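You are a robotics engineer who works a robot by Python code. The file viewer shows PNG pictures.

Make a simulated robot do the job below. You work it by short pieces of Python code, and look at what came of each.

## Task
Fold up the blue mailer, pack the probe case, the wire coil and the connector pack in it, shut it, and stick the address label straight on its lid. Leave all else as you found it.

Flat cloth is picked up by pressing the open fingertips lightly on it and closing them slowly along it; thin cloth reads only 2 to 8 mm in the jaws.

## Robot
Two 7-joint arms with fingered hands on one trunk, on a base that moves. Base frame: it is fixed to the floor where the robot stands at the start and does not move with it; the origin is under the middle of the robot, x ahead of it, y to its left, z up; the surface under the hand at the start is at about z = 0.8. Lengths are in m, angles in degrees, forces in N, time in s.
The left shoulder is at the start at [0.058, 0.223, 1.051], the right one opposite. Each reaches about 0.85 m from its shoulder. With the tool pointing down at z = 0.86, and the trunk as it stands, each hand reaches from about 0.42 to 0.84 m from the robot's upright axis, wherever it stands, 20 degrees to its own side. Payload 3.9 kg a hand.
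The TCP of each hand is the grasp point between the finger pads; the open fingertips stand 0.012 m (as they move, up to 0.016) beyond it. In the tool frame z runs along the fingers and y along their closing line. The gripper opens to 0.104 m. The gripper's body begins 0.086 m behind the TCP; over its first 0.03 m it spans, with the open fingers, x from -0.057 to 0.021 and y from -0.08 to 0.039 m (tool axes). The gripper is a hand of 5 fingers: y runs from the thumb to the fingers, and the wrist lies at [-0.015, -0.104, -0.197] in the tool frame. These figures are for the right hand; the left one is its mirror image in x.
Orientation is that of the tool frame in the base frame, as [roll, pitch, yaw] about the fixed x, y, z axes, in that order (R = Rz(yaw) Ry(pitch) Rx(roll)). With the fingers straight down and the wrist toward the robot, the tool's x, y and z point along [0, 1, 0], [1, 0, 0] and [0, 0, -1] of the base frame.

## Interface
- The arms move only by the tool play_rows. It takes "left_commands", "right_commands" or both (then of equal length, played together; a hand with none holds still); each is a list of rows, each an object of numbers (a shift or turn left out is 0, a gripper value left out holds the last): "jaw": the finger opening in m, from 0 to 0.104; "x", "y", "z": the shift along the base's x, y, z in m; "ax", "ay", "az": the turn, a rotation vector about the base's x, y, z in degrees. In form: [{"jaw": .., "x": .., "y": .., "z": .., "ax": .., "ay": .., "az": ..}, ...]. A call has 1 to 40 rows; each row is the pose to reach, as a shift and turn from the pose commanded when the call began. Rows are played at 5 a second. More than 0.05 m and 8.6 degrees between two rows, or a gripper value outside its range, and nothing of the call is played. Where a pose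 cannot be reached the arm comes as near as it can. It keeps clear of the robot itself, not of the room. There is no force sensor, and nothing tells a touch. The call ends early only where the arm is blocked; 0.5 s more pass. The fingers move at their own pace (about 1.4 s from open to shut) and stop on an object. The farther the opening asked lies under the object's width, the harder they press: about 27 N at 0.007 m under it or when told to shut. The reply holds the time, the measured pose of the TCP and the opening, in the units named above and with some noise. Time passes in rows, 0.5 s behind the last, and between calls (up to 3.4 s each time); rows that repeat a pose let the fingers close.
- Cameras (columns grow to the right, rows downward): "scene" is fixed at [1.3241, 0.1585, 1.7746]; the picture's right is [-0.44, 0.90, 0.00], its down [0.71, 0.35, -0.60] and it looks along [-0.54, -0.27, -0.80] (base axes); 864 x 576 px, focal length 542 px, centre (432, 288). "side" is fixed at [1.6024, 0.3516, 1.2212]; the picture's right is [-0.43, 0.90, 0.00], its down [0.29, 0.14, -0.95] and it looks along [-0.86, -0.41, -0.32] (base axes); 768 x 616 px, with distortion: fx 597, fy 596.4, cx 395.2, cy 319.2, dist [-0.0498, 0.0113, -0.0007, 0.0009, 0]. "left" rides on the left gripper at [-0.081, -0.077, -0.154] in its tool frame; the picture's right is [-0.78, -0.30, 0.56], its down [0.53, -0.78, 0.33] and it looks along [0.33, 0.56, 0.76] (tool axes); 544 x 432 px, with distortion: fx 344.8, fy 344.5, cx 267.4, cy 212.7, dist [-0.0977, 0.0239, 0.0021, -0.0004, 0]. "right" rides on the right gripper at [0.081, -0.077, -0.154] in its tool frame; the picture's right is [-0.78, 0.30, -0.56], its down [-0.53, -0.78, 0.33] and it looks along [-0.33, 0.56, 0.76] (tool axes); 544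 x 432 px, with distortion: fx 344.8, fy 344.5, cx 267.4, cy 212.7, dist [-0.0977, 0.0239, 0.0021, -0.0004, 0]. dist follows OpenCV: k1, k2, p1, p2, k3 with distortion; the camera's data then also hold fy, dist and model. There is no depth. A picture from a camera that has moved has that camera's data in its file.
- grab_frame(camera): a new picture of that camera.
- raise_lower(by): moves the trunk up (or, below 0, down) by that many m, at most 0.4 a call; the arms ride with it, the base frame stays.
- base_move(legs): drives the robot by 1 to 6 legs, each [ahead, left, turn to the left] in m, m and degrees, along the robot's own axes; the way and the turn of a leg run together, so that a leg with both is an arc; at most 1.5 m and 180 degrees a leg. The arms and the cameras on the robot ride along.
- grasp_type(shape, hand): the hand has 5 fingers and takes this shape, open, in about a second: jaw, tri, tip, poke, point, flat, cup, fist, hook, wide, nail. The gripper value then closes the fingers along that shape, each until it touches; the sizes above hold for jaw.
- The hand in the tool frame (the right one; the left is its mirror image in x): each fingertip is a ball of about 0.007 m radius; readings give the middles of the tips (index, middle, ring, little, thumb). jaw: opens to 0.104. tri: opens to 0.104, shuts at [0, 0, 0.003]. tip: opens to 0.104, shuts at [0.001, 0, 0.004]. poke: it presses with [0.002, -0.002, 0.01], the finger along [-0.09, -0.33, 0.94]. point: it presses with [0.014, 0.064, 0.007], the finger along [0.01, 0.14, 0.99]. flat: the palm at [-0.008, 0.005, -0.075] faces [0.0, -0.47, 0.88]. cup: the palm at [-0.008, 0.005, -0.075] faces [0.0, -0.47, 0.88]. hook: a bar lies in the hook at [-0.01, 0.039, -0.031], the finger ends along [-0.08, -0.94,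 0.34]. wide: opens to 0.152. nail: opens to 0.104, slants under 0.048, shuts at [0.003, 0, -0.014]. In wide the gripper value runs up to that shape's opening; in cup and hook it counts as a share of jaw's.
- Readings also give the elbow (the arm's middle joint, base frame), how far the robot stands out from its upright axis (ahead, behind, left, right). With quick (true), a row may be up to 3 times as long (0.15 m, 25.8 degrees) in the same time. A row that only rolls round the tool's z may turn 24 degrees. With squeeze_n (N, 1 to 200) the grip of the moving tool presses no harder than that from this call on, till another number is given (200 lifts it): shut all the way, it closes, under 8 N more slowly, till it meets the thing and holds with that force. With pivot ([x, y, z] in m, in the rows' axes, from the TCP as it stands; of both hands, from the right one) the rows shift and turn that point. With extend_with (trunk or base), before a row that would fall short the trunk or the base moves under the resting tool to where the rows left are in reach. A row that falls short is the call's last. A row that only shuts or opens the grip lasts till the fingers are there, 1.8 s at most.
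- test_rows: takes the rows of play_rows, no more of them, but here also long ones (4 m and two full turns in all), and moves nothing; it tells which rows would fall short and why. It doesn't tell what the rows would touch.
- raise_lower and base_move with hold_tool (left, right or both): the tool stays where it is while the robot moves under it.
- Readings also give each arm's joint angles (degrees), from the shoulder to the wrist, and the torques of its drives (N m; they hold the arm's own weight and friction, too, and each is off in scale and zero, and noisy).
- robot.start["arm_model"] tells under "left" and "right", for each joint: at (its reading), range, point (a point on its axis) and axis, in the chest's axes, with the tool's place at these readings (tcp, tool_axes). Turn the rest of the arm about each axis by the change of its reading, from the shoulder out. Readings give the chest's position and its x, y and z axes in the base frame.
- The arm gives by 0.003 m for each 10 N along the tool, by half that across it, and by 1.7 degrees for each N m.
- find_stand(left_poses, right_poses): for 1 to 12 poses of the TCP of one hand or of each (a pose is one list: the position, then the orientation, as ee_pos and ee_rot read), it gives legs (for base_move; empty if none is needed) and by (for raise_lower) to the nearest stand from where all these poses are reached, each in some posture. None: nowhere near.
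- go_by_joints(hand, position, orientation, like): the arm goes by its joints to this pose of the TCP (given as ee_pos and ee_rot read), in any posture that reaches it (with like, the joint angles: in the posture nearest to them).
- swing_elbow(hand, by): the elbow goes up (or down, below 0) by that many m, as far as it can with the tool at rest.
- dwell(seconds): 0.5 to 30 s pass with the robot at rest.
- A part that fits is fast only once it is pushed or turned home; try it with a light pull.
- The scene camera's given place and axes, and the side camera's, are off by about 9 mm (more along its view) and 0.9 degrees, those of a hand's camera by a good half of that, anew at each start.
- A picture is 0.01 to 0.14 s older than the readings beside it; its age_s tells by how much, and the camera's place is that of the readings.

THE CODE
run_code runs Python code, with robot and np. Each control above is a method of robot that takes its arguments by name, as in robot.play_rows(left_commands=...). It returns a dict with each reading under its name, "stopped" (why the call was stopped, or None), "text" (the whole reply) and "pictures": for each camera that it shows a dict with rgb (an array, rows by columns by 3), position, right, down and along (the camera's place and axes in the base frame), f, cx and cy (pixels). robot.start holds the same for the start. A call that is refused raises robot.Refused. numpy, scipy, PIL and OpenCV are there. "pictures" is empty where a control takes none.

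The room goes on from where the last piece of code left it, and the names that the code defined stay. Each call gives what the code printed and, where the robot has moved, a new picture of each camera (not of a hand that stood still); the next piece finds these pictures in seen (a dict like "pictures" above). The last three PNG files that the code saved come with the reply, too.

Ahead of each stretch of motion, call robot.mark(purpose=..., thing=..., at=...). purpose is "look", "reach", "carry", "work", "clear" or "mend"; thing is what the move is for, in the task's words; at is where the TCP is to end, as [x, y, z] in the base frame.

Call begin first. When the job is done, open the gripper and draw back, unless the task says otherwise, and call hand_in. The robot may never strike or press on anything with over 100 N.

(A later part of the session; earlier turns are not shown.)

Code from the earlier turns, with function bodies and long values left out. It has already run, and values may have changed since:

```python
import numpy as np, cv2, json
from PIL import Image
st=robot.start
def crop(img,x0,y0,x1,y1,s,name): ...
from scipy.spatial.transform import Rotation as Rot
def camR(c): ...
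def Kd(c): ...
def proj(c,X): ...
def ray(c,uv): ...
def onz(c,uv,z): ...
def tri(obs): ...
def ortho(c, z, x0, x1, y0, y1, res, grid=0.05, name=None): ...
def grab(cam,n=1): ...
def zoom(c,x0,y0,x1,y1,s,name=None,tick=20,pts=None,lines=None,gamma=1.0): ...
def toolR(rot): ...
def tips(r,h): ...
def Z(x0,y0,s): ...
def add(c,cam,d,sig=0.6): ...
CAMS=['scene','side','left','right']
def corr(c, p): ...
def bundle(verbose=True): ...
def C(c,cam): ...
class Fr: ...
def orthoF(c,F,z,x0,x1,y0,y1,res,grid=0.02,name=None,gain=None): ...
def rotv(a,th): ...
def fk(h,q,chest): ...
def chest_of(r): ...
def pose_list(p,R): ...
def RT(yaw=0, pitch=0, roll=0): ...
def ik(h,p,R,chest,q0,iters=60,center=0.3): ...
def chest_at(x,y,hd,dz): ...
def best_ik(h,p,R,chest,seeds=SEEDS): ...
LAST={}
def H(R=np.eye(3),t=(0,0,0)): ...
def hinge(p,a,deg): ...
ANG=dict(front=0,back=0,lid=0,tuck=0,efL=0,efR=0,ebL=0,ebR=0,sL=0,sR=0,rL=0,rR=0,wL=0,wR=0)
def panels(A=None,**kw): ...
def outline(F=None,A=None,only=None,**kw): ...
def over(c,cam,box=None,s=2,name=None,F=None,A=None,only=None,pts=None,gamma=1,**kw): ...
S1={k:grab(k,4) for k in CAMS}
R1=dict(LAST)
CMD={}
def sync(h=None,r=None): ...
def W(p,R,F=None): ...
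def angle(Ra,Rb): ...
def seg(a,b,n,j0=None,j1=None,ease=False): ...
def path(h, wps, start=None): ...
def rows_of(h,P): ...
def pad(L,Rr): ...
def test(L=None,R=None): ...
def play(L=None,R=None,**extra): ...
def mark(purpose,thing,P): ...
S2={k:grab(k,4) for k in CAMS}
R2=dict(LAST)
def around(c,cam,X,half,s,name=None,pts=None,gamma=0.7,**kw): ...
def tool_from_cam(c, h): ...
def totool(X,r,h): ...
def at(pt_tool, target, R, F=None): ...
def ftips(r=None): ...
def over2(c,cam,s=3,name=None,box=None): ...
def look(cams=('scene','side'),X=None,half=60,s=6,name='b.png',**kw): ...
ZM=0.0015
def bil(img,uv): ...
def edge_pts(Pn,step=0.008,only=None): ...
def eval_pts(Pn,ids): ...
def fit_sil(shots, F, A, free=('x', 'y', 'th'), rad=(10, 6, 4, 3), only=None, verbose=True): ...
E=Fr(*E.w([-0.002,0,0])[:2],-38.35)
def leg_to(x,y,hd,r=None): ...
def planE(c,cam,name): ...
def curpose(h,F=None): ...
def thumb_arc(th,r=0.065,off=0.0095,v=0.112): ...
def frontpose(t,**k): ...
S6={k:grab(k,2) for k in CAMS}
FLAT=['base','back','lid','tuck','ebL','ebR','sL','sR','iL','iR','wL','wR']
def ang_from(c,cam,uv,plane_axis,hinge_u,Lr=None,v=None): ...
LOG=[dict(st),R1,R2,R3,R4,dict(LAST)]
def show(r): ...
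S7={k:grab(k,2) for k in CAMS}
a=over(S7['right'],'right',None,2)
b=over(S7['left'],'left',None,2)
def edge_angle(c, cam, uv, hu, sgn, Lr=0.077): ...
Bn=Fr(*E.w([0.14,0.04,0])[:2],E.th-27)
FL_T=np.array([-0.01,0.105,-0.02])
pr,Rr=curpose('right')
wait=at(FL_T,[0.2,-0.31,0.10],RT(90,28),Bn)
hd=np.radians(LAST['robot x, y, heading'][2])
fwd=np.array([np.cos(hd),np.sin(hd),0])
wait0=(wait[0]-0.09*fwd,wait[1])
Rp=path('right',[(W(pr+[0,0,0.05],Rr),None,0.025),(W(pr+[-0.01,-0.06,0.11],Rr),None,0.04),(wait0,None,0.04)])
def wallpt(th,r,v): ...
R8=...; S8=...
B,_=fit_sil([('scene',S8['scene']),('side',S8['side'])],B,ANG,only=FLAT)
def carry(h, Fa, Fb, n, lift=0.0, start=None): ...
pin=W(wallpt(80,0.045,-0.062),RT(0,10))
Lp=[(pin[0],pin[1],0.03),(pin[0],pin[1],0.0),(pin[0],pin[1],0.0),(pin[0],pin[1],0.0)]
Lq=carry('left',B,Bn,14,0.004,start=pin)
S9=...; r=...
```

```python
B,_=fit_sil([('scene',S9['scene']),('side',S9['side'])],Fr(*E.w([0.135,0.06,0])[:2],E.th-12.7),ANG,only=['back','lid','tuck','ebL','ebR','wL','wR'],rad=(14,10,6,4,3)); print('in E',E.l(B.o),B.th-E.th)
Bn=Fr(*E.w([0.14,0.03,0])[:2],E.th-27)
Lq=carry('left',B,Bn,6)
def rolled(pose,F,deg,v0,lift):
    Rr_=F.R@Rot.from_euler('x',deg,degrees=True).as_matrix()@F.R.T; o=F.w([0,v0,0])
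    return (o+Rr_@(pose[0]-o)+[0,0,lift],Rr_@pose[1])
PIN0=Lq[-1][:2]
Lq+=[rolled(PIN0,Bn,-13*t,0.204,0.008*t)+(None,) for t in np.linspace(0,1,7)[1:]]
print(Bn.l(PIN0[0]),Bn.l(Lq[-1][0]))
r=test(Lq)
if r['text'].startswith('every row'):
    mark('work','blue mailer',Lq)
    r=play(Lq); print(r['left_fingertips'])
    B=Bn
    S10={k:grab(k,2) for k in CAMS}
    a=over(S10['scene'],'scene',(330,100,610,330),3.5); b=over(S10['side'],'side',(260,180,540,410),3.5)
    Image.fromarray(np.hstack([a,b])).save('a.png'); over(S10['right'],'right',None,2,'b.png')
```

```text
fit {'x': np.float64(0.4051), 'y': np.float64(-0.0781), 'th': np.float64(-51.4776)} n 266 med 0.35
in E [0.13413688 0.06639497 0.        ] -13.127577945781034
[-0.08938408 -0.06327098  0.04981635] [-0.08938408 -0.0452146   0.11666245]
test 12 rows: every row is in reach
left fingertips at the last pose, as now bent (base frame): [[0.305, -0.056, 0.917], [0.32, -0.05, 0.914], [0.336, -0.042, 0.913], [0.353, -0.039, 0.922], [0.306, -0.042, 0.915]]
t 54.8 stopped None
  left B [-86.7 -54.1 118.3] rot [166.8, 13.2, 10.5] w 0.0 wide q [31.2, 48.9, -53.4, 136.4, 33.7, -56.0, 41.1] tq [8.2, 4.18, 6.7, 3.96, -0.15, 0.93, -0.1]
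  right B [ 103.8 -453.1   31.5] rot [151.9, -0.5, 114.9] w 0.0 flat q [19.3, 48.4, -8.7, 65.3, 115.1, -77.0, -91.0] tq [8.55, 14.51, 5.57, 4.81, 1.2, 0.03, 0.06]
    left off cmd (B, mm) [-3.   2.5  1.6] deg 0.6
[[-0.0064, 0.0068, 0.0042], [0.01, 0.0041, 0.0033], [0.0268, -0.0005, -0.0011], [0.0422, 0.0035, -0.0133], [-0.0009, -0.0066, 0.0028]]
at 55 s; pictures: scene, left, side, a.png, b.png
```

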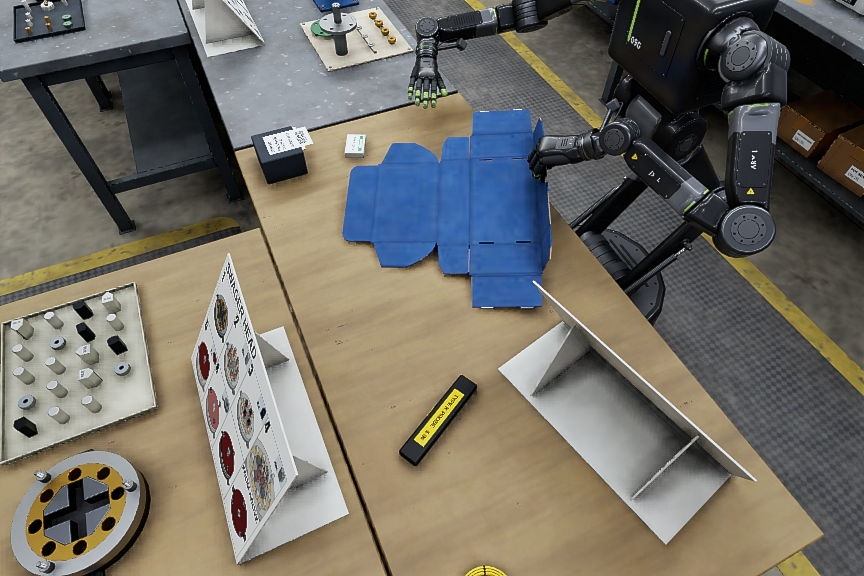

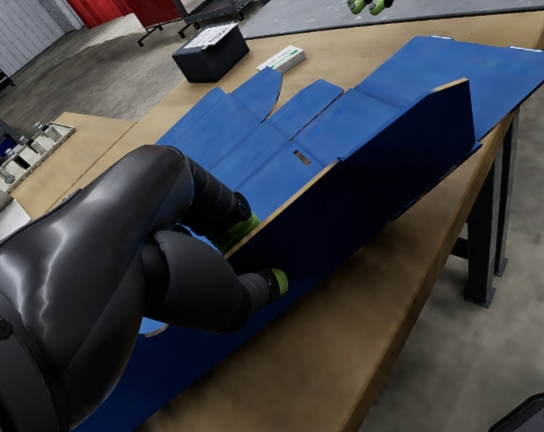

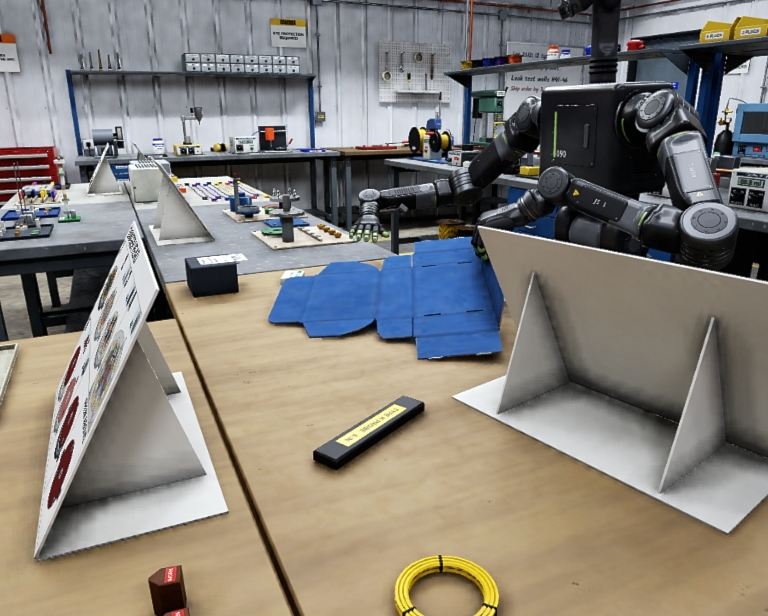

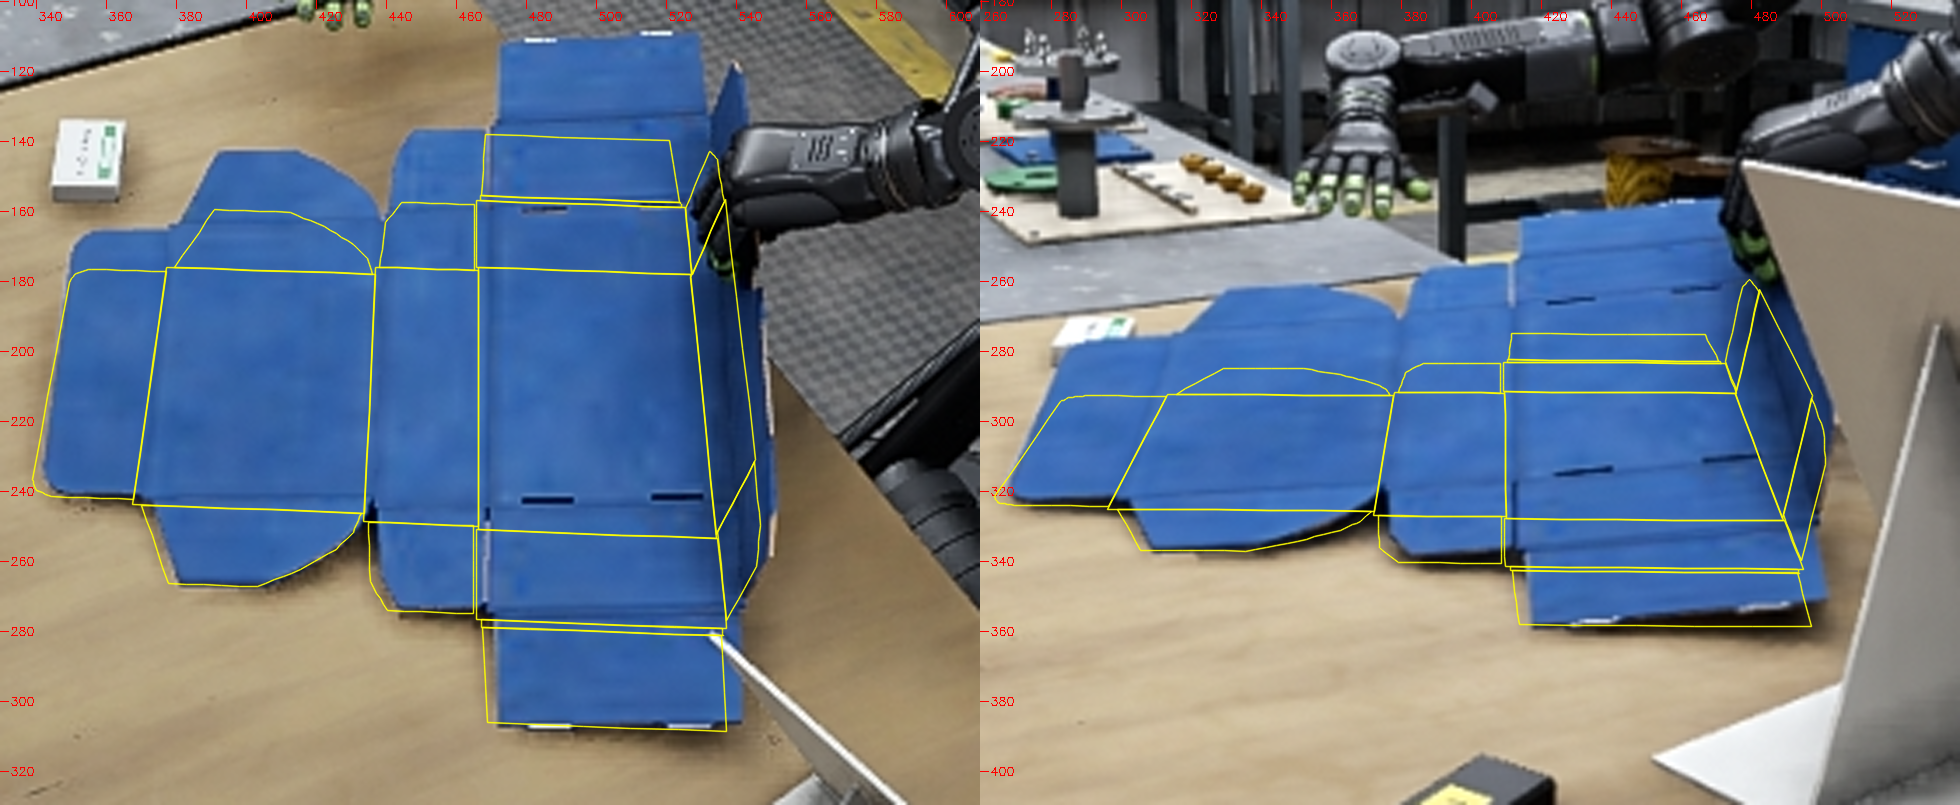

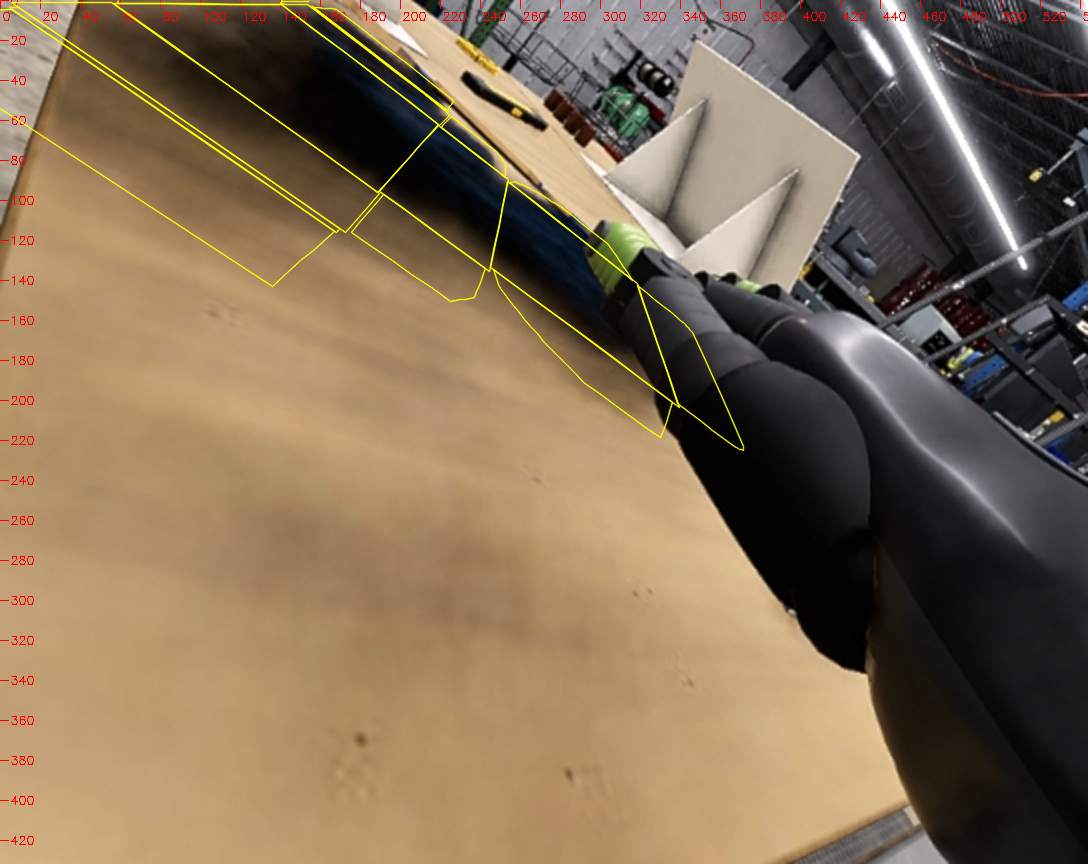

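```python
za=Z(330,100,3.5); zb=Z(260,180,3.5); sc=C(S10['scene'],'scene'); sd=C(S10['side'],'side')
for n,a,b in[('W1',(217,153),(246,290)),('W2',(297,151),(315,286)),('E1',(412,130),(447,268)),('notch',(383,220),(418,322)),('tw',(170,226),(187,337)),('A1',(501,41),(541,216)),('slotRf',(545,209),(590,300)),('slotLf',(547,500),(603,471)),('slotLn',(677,496),(750,459))]:
    X,e=tri([(sc,za(*a)),(sd,zb(*b))]); print(n,np.round(B.l(X)*1000,1),e)
MCP=np.array([(0.009,0.030,-0.070),(-0.011,0.033,-0.068),(-0.029,0.029,-0.071),(-0.046,0.022,-0.076),(0.004,-0.028,-0.088)])
FLEN=[0.079,0.086,0.079,0.064,0.099]
from scipy.optimize import brentq
def hand_spheres(h,tp):
    tp=np.array(tp,float).copy(); m=np.array([1,1,1.]) if h=='right' else np.array([-1,1,1.]); tp*=m
    S=[]
    def add_(p,r,n): S.append((np.array(p)*m,r,n))
    for i in range(5):
        a,b=MCP[i],tp[i]; d=b-a; c=np.linalg.norm(d); e=d/c
        n=np.cross(e,[1,0,0]); n/=np.linalg.norm(n)   # dorsal side of the fingers
        if i==4:
            n=-n
        ph=0.01 if c>=FLEN[i]*0.999 else brentq(lambda p:np.sin(p)/p-c/FLEN[i],1e-3,3.0)
        Rr_=c/(2*np.sin(ph))
        for t in np.linspace(0,1,12):
            a_=(2*t-1)*ph; p=(a+b)/2+e*Rr_*np.sin(a_)+n*Rr_*(np.cos(a_)-np.cos(ph))
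            r=(0.0105-0.0033*t) if i<4 else (0.018-0.028*t if t<0.3 else 0.0108-0.003*(t-0.3)/0.7)
            add_(p,r,['ix','mid','ring','lit','th'][i]+('T' if t==1 else ''))
    for i in range(4):
        for t in np.linspace(0.15,1,6):
            a=np.array([-0.013+(MCP[i][0]+0.017)*0.55,-0.03,-0.112]); add_(MCP[i]+(a-MCP[i])*t,0.013+0.006*t,'palm')
    for t in(0.03,0.055,0.08): add_(np.array([-0.014,-0.10,-0.197])+t*np.array([0,0.6,0.8]),0.036,'ring_')
    add_([-0.015,-0.104,-0.197],0.05,'wrist'); add_([0.087,-0.086,-0.166],0.024,'cam')
    for t in(0.35,0.6): add_(np.array([0.0,-0.07,-0.16])*(1-t)+t*np.array([0.087,-0.086,-0.166]),0.008,'cam')
    return np.array([s[0] for s in S]),np.array([s[1] for s in S]),[s[2] for s in S]
def draw_hand(c,cam,r,box,s):
    cc=C(c,cam); im=zoom(c,*box,s,gamma=0.7)
    for h in('left','right'):
        p,rad,_=hand_spheres(h,r[h+'_fingertips']); X=np.array(r[h+'_ee_pos'])+p@toolR(r[h+'_ee_rot']).T
        uv=proj(cc,X); z=(X-cc['position'])@cc['along']
        for q,rr,zz in zip(uv,rad,z): cv2.circle(im,(int((q[0]-box[0]+0.5)*s),int((q[1]-box[1]+0.5)*s)),int(rr*cc['f']/zz*s),(255,255,0),1)
    return im
a=draw_hand(S1['side'],'side',R1,(280,55,390,175),6); b=draw_hand(S8['scene'],'scene',R8,(380,0,490,120),6)
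c=draw_hand(S2['side'],'side',R2,(390,210,500,330),6); d=draw_hand(S2['scene'],'scene',R2,(480,70,600,190),5.5)
Image.fromarray(np.hstack([a,b])).save('a.png'); Image.fromarray(np.hstack([c[:660],d])).save('b.png')
```

```text
W1 [ 281.6 -180.5   61.8] [array([-0.1,  0. ]), array([ 0.1, -0. ])]
W2 [ 226.4 -180.4   65.5] [array([-2.1,  0.2]), array([ 2.2, -0.2])]
E1 [ 136.2 -198.8   74.6] [array([-0.5,  0. ]), array([ 0.5, -0.1])]
notch [ 154.6 -119.2   54.7] [array([-0.2,  0. ]), array([ 0.2, -0.1])]
tw [ 313.9 -117.2   43.6] [array([-0.7,  0.1]), array([ 0.8, -0.1])]
A1 [  68.7 -283.1   95.6] [array([-0.,  0.]), array([ 0., -0.])]
slotRf [  36.4 -117.6   71.4] [array([-0.1,  0. ]), array([ 0.1, -0. ])]
slotLf [ 36.3 127.9  30. ] [array([0., 0.]), array([-0., -0.])]
slotLn [-49.3 127.3  37.8] [array([-0.1,  0. ]), array([ 0.1, -0. ])]
at 55 s; pictures: a.png, b.png
```

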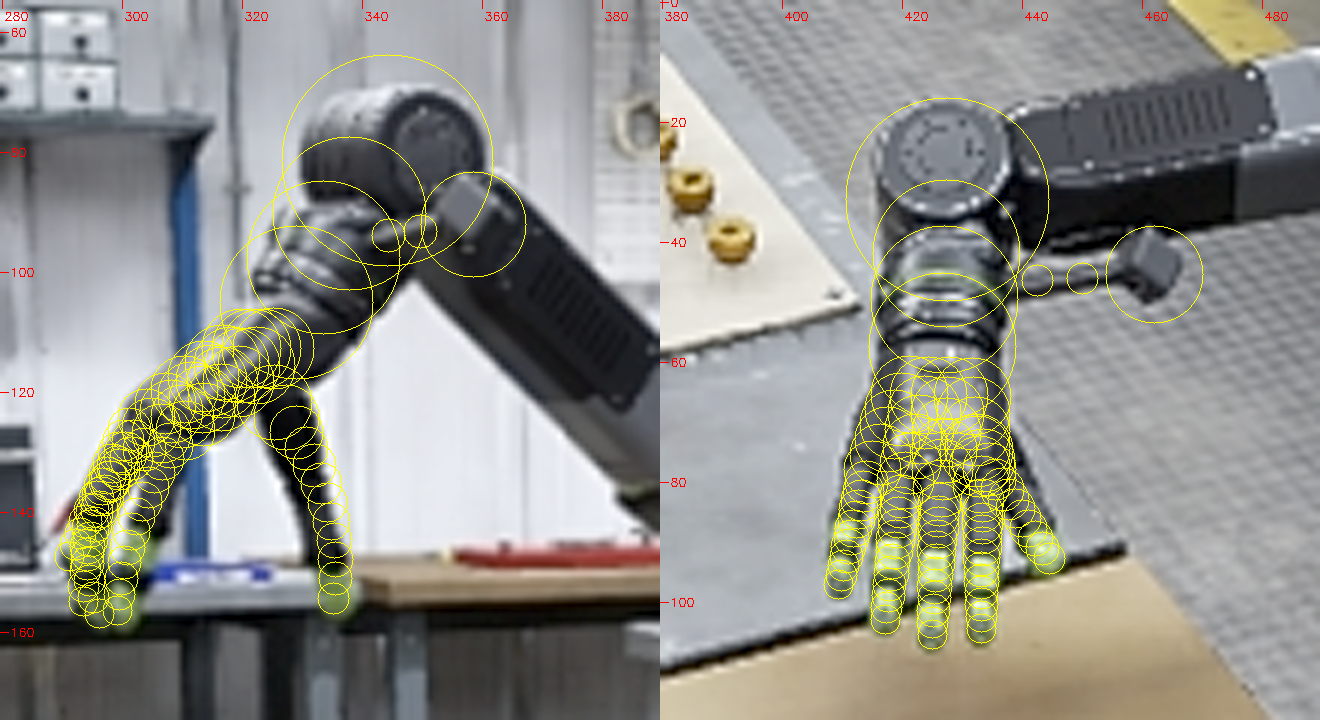

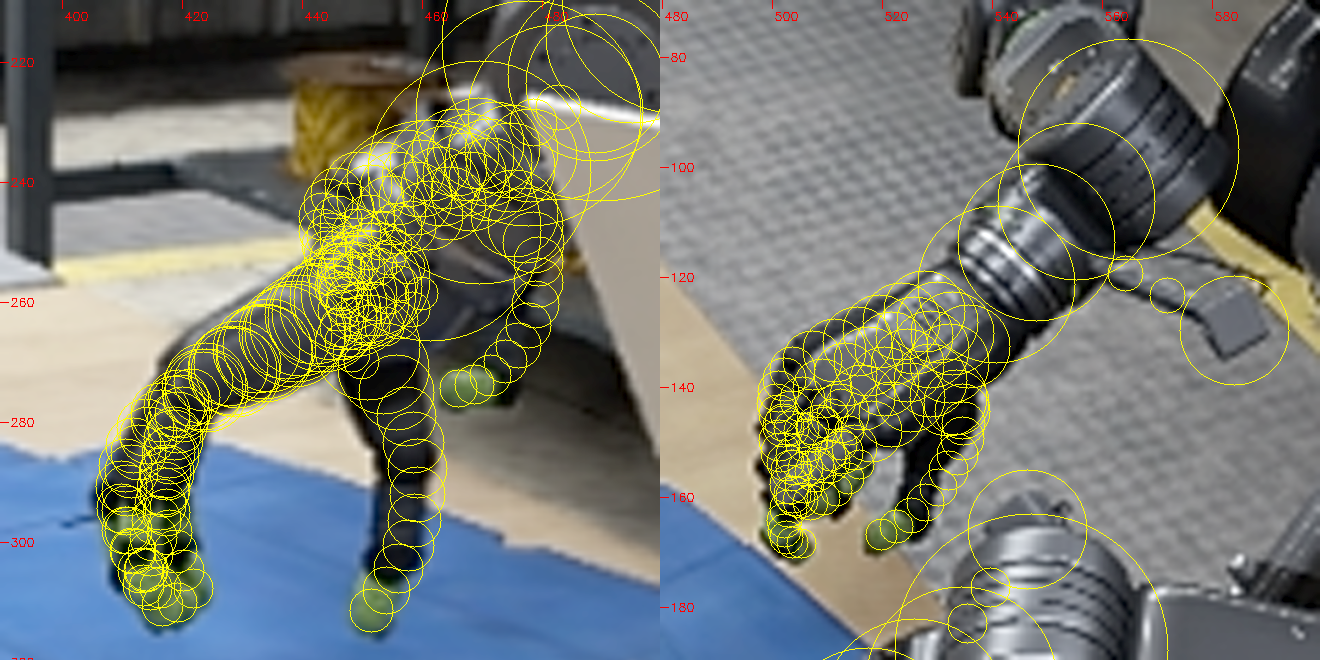

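```python
MCP[4]=(0.002,-0.021,-0.088); FLEN[4]=0.0985
_hs=hand_spheres; HS={}
def hand_spheres(h,tp):
    key=(h,np.array(tp).round(4).tobytes())
    if key not in HS:
        t=np.array(tp,float); FLEN[4]=np.linalg.norm(t[4]*([1,1,1] if h=='right' else [-1,1,1])-MCP[4])*1.03
        p,r,n=_hs(h,tp); HS[key]=(np.vstack([p,[-0.013*(1 if h=='right' else -1),-0.04,-0.112]]),np.r_[r,0.027],n+['heel'])
    return HS[key]
def poly_dist(X,poly):
    n=np.cross(poly[1]-poly[0],poly[2]-poly[1]); n/=np.linalg.norm(n)
    d=(X-poly[0])@n; Q=X-d[:,None]*n; ins=np.ones(len(X),bool); de=np.full(len(X),9.); c=poly.mean(0)
    for a,b in zip(poly,np.roll(poly,-1,0)):
        e=b-a; m=np.cross(n,e); m*=np.sign((c-a)@m); ins&=((Q-a)@m>=0)
        t=np.clip((X-a)@e/(e@e),0,1); de=np.minimum(de,np.linalg.norm(X-a-t[:,None]*e,axis=1))
    return np.where(ins,np.abs(d),de)
def clear(h,pose,tp,A=None,F=None,thr=0.012,**kw):
    F=F or B; p,r,n=hand_spheres(h,tp); Xw=pose[0]+p@pose[1].T; X=F.l(Xw); out=[]
    for nm,poly in panels(A,**kw).items():
        d=poly_dist(X,poly)-r-0.0015; i=np.argmin(d)
        if d[i]<thr: out.append(f'{nm}:{n[i]}:{d[i]*1000:.0f}')
    XE=E.l(Xw); d=np.where(XE[:,0]>0,XE[:,2],np.hypot(XE[:,0],np.maximum(XE[:,2],0)))-r; i=np.argmin(d)
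    if d[i]<thr: out.append(f'table:{n[i]}:{d[i]*1000:.0f}')
    return ' '.join(out)
def handhand(pl,tl,pr,tr):
    a,ra,na=hand_spheres('left',tl); b,rb,nb=hand_spheres('right',tr)
    D=np.linalg.norm((pl[0]+a@pl[1].T)[:,None]-(pr[0]+b@pr[1].T)[None],axis=2)-ra[:,None]-rb[None]
    i,j=np.unravel_index(D.argmin(),D.shape); return f'L{na[i]}-R{nb[j]}:{D[i,j]*1000:.0f}'
TP={('right','flat'):np.array(R8['right_fingertips']),('left','open'):np.array(st['left_fingertips']),('right','open'):np.array(st['right_fingertips']),('left','j50'):np.array(R2['left_fingertips']),('right','nail40'):np.array(R2['right_fingertips'])}
for (h,k),v in list(TP.items()): TP.setdefault(('left' if h=='right' else 'right',k),v*[-1,1,1])
FL_TH=TP['right','flat'][4]; FL_M=TP['right','flat'][1]
def backpose(t,r=0.06,v=-0.10):
    a=np.radians(t); off=0.0098
    p=np.array([0.081+r*np.cos(a)+off*np.sin(a),v,ZM+r*np.sin(a)-off*np.cos(a)])
    k=np.clip((t-50)/60,0,1)
    return at(FL_TH,p,RT(90+10*k,28-10*k))
hold=W([-0.084,-0.065,0.014],RT(0,-2))
print('hold',clear('left',hold,TP['left','open']))
ins=[at(FL_M,[0.21,-0.25,0.016],RT(90,28)),at(FL_M,[0.21,-0.05,0.016],RT(90,28))]
print('ins',clear('right',ins[1],TP['right','flat'],back=22))
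for t in range(30,141,15):
    print(t,'R',clear('right',backpose(t),TP['right','flat'],back=t,lid=3*(t>90)),'| L',clear('left',hold,TP['left','open'],back=t,lid=4,thr=0.03),'|',handhand(hold,TP['left','open'],backpose(t),TP['right','flat']))
Rp=path('right',[(ins[0],None,0.03),(ins[1],None,0.025)])
test(None,Rp+path('right',[(backpose(t),None,0.02) for t in range(30,136,15)],start=ins[1]));
```

```text
hold base:midT:-3 front:th:7 table:midT:0
ins back:thT:4 lid:thT:4 wR:palm:-0 table:th:-2
30 R back:thT:0 lid:ix:10 ebR:palm:12 wR:palm:3 table:th:2 | L base:midT:-3 front:th:7 table:midT:0 | Lmid-RthT:148
45 R back:thT:0 lid:thT:11 wR:palm:12 | L base:midT:-3 front:th:7 table:midT:0 | Lmid-RthT:140
60 R back:thT:1 lid:thT:11 | L base:midT:-3 front:th:7 table:midT:0 | Lmid-RthT:130
75 R back:thT:0 lid:thT:11 | L base:midT:-3 front:th:7 table:midT:0 | Lmid-RthT:118
90 R back:thT:0 lid:thT:11 | L base:midT:-3 front:th:7 table:midT:0 | Lmid-RthT:105
105 R back:thT:0 lid:thT:11 | L base:midT:-3 front:th:7 table:midT:0 | Lmid-RthT:90
120 R back:thT:0 lid:thT:11 ebR:th:11 | L base:midT:-3 front:th:7 table:midT:0 | Lmid-RthT:76
135 R back:thT:0 lid:thT:11 ebR:th:8 | L base:midT:-3 front:th:7 lid:ring_:2 tuck:wrist:-18 table:midT:0 | Lmid-RthT:64
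test 21 rows: every row is in reach
right fingertips at the last pose, as now bent (base frame): [[0.368, -0.195, 0.836], [0.39, -0.206, 0.839], [0.395, -0.228, 0.842], [0.387, -0.261, 0.846], [0.315, -0.194, 0.851]]
at 55 s; pictures: scene, side
```

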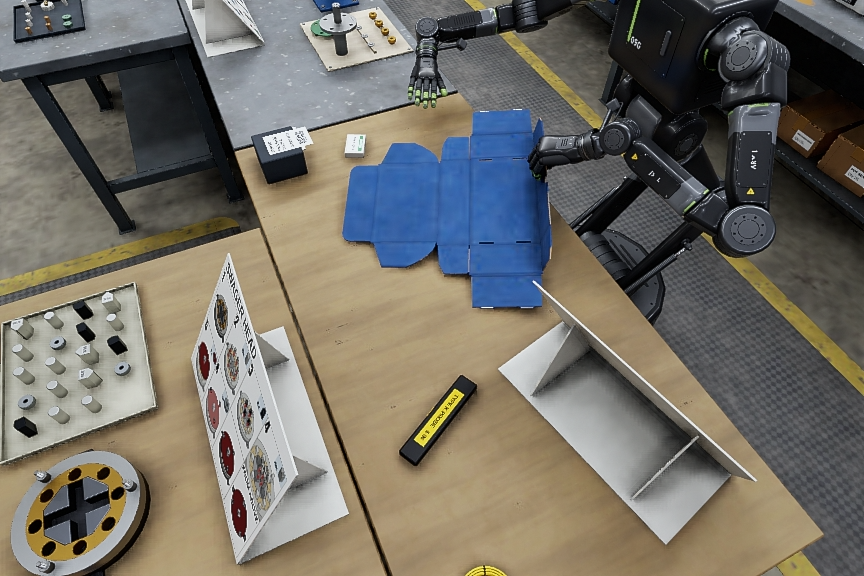

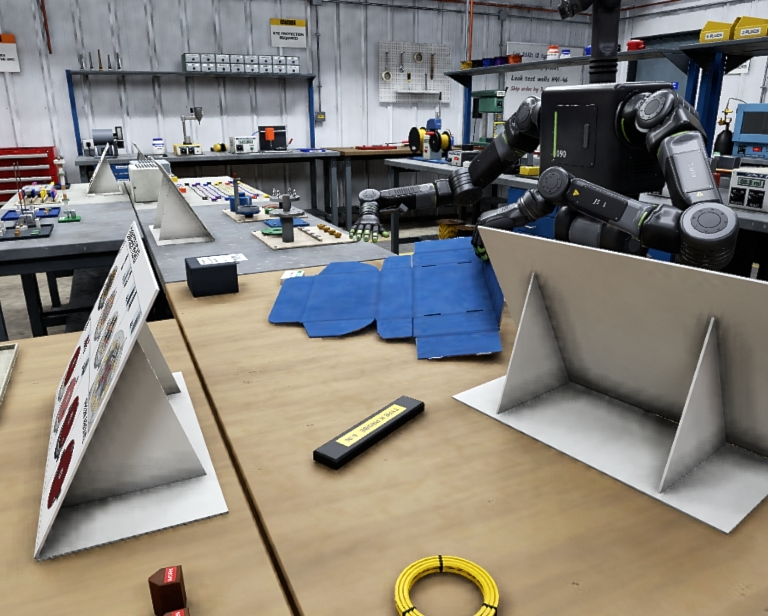

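```python
ins=[at(FL_M,[0.21,-0.25,0.021],RT(90,28)),at(FL_M,[0.21,-0.05,0.020],RT(90,28))]
Rp=path('right',[(ins[0],None,0.03),(ins[1],None,0.025)])
mark('reach','blue mailer back wall',Rp)
Lp=[(CMD['left'][0],CMD['left'][1],None)]*len(Rp)
Lp+=[rolled(PIN0,Bn,-13*t,0.204,0.008*t-0.004*(1-t))+(None,) for t in np.linspace(1,0,7)[1:]]
r=play(Lp,Rp); ftips()
S11={k:grab(k,2) for k in CAMS}
ANG['back']=20
a=over(S11['scene'],'scene',(330,100,610,330),3.5); b=over(S11['side'],'side',(260,180,540,410),3.5)
Image.fromarray(np.hstack([a,b])).save('a.png')
```

```text
t 59.7 stopped None
  left B [-89.  -62.2  48. ] rot [169.8, 0.5, 10.8] w 0.0 wide q [26.6, 39.2, -62.5, 131.3, 12.1, -63.7, 38.5] tq [8.08, 2.25, 5.31, 4.9, -0.32, 0.58, -0.26]
  right B [ 199.9 -134.6  -44.7] rot [151.9, -0.2, 114.9] w 0.0 flat q [37.9, 19.9, -23.6, 47.1, 98.3, -60.6, -91.1] tq [13.94, 4.56, 3.88, 7.36, 1.18, 0.03, 0.12]
    left off cmd (B, mm) [0.3 1.1 2.2] deg 0.5
    right off cmd (B, mm) [0.5 0.3 1.6] deg 0.3
  left tips B: ix [-83.4 -70.2  45.1] mid [-82.2 -53.6  45.4] th [-95.1 -61.6  44.1] tool ix/th [-0.0064, 0.0068, 0.0042] [-0.0009, -0.0066, 0.0028]
  right tips B: ix [188.6 -62.1  17. ] mid [210.4 -49.7  21.7] th [ 158.9 -106.6   24.6] tool ix/th [0.0112, 0.093, -0.0203] [0.0411, 0.0574, -0.0477]
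at 60 s; pictures: scene, right, left, side, a.png
```

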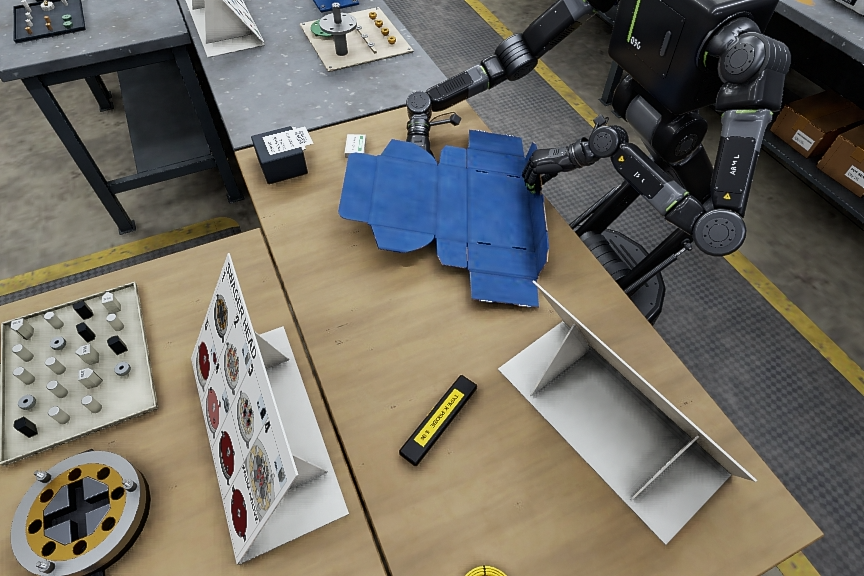

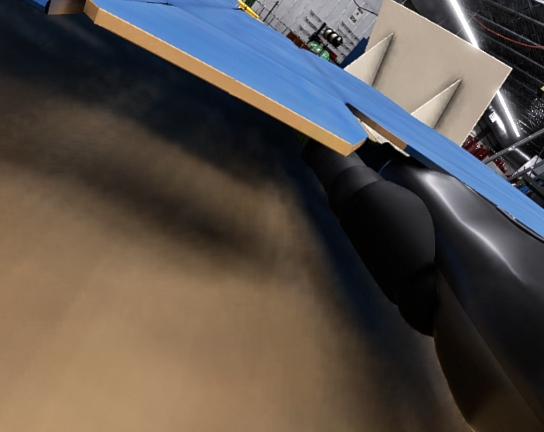

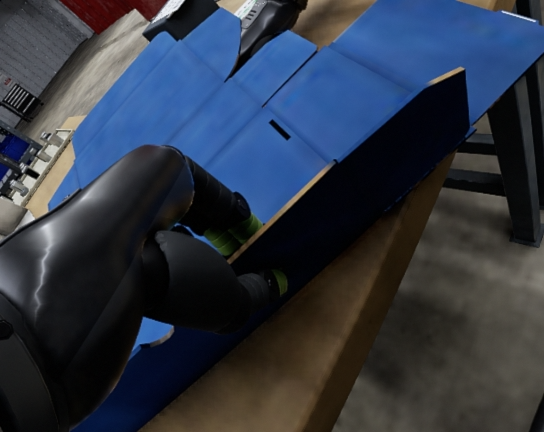

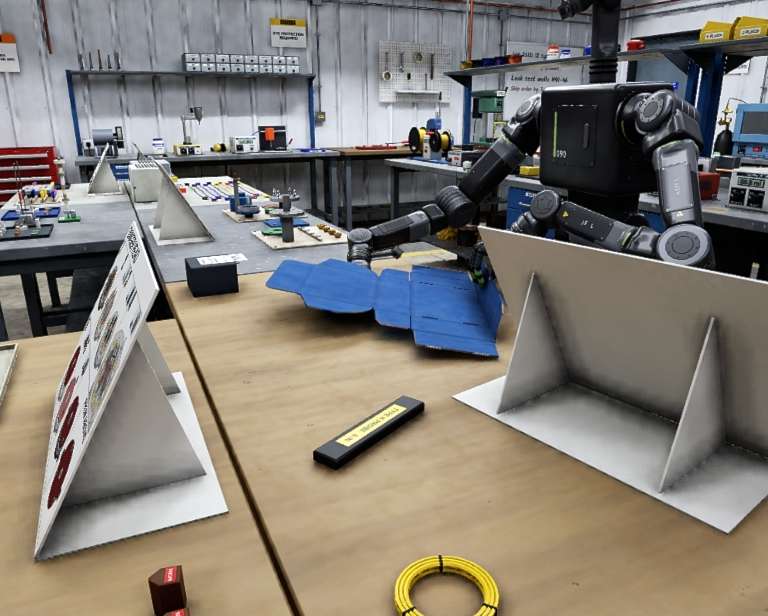

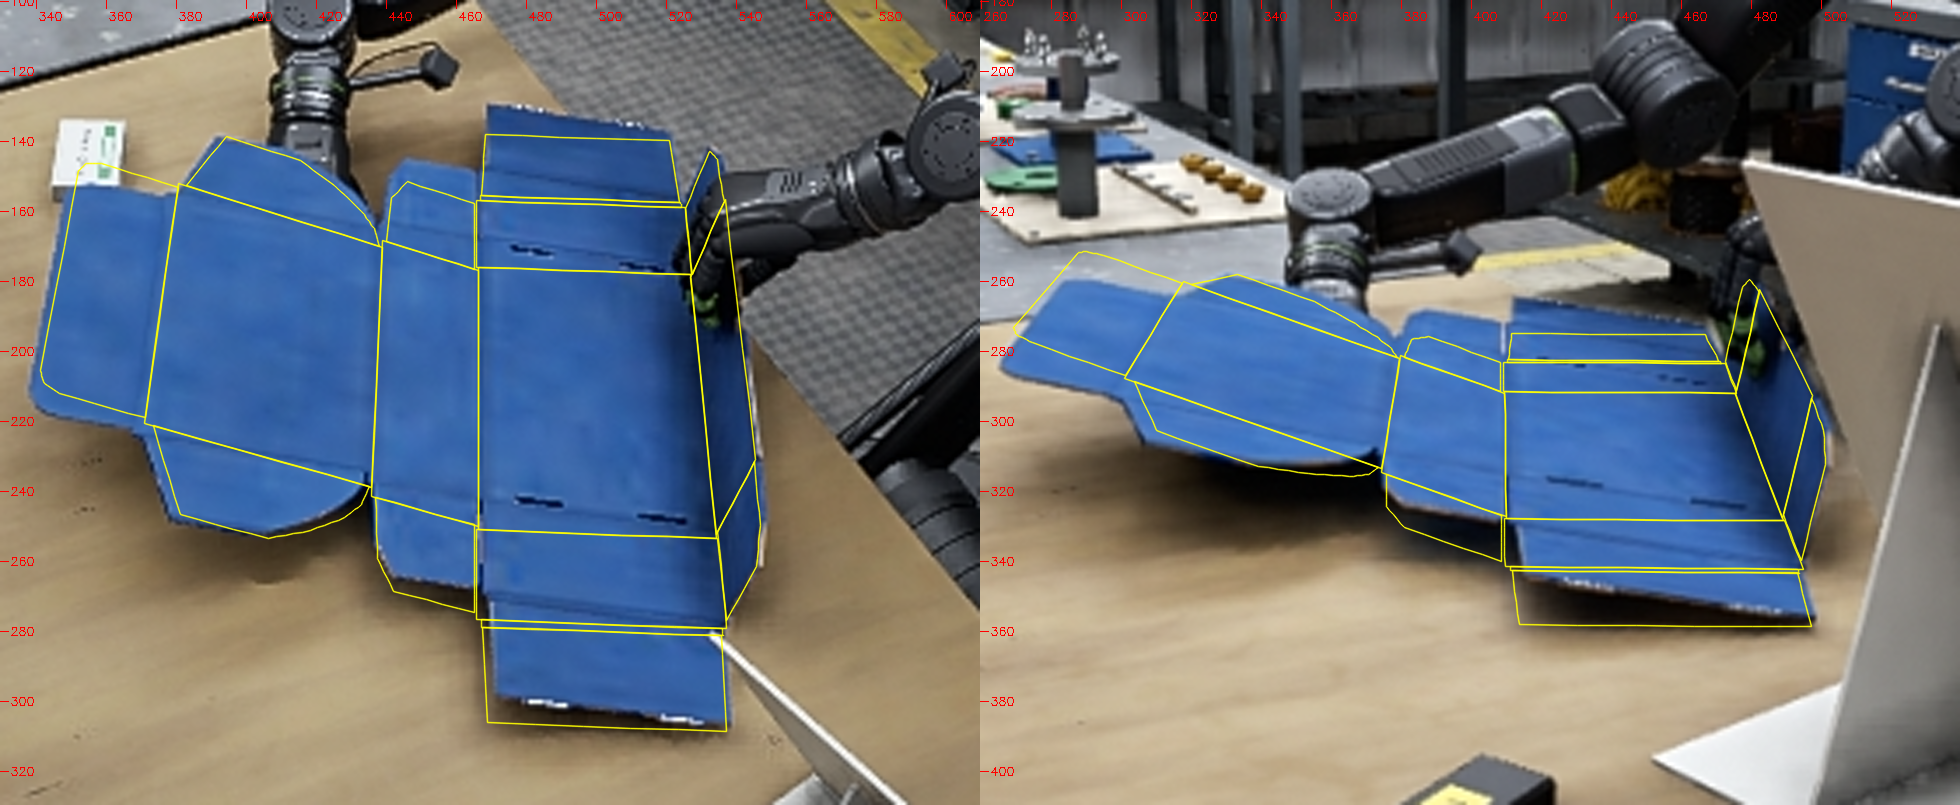

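```python
CMD['left']=(CMD['left'][0]+[0,0,0.0018],CMD['left'][1]); CMD['right']=(CMD['right'][0]+[0,0,0.001],CMD['right'][1])
hold=W([-0.084,-0.065,0.0075],RT(0,4))
print(clear('left',hold,TP['left','open']))
Lp=path('left',[(W([-0.087,-0.064,0.045],RT(-4,8)),0.104,0.001,2.5),(W([-0.084,-0.065,0.016],RT(0,4)),0.104,0.008),(hold,None,0.004)])
print(len(Lp))
Rp=[(CMD['right'][0],CMD['right'][1],None)]*len(Lp)+path('right',[(backpose(30),None,0.008),(backpose(45),None,0.008)])
mark('work','blue mailer back wall',Rp)
r=play(Lp,Rp); ftips()
S12={k:grab(k,2) for k in CAMS}
ANG['back']=45
B,_=fit_sil([('scene',S12['scene']),('side',S12['side'])],B,ANG,only=['sL','sR','iL','iR'],rad=(8,6,4,3)); print('in E',E.l(B.o),B.th-E.th,Bn.l(B.o))
a=over(S12['scene'],'scene',(330,80,610,330),3.5); b=over(S12['side'],'side',(260,140,540,390),3.5)
Image.fromarray(np.hstack([a,b])).save('a.png')
```

```text
base:midT:-3 front:palm:3 table:midT:-0
12
t 63.6 stopped None
  left B [-83.5 -64.   15.2] rot [173.9, 0.2, 25.3] w 0.1038 wide q [23.1, 31.3, -63.5, 125.9, 0.8, -74.3, 49.0] tq [3.67, 3.32, 2.16, -0.69, 0.71, -0.39, -0.22]
  right B [ 173.6 -127.1  -27.7] rot [151.5, 0.0, 115.0] w 0.0 flat q [32.2, 22.2, -24.1, 60.3, 95.9, -57.3, -83.2] tq [12.62, 2.19, 3.69, 8.71, 1.78, -0.31, 0.11]
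    left off cmd (B, mm) [0.5 1.  7.7] deg 2.2
    right off cmd (B, mm) [2.1 1.2 4.4] deg 0.6
  left tips B: ix [-25.2 -69.2  18.3] mid [-25.  -52.7  17.3] th [-142.1  -65.1    6.5] tool ix/th [-0.0058, 0.0583, 0.0031] [-0.0004, -0.0592, 0.0024]
  right tips B: ix [162.  -55.2  34.5] mid [183.7 -42.7  39.4] th [135.2 -98.2  40.5] tool ix/th [0.0112, 0.093, -0.0203] [0.0382, 0.0582, -0.046]
fit {'x': np.float64(0.3702), 'y': np.float64(-0.1185), 'th': np.float64(-64.8407)} n 52 med 0.39
in E [0.13184702 0.01303969 0.        ] -26.490657016202228 [ 0.00043546 -0.01881313  0.        ]
at 64 s; pictures: scene, right, left, side, a.png
```

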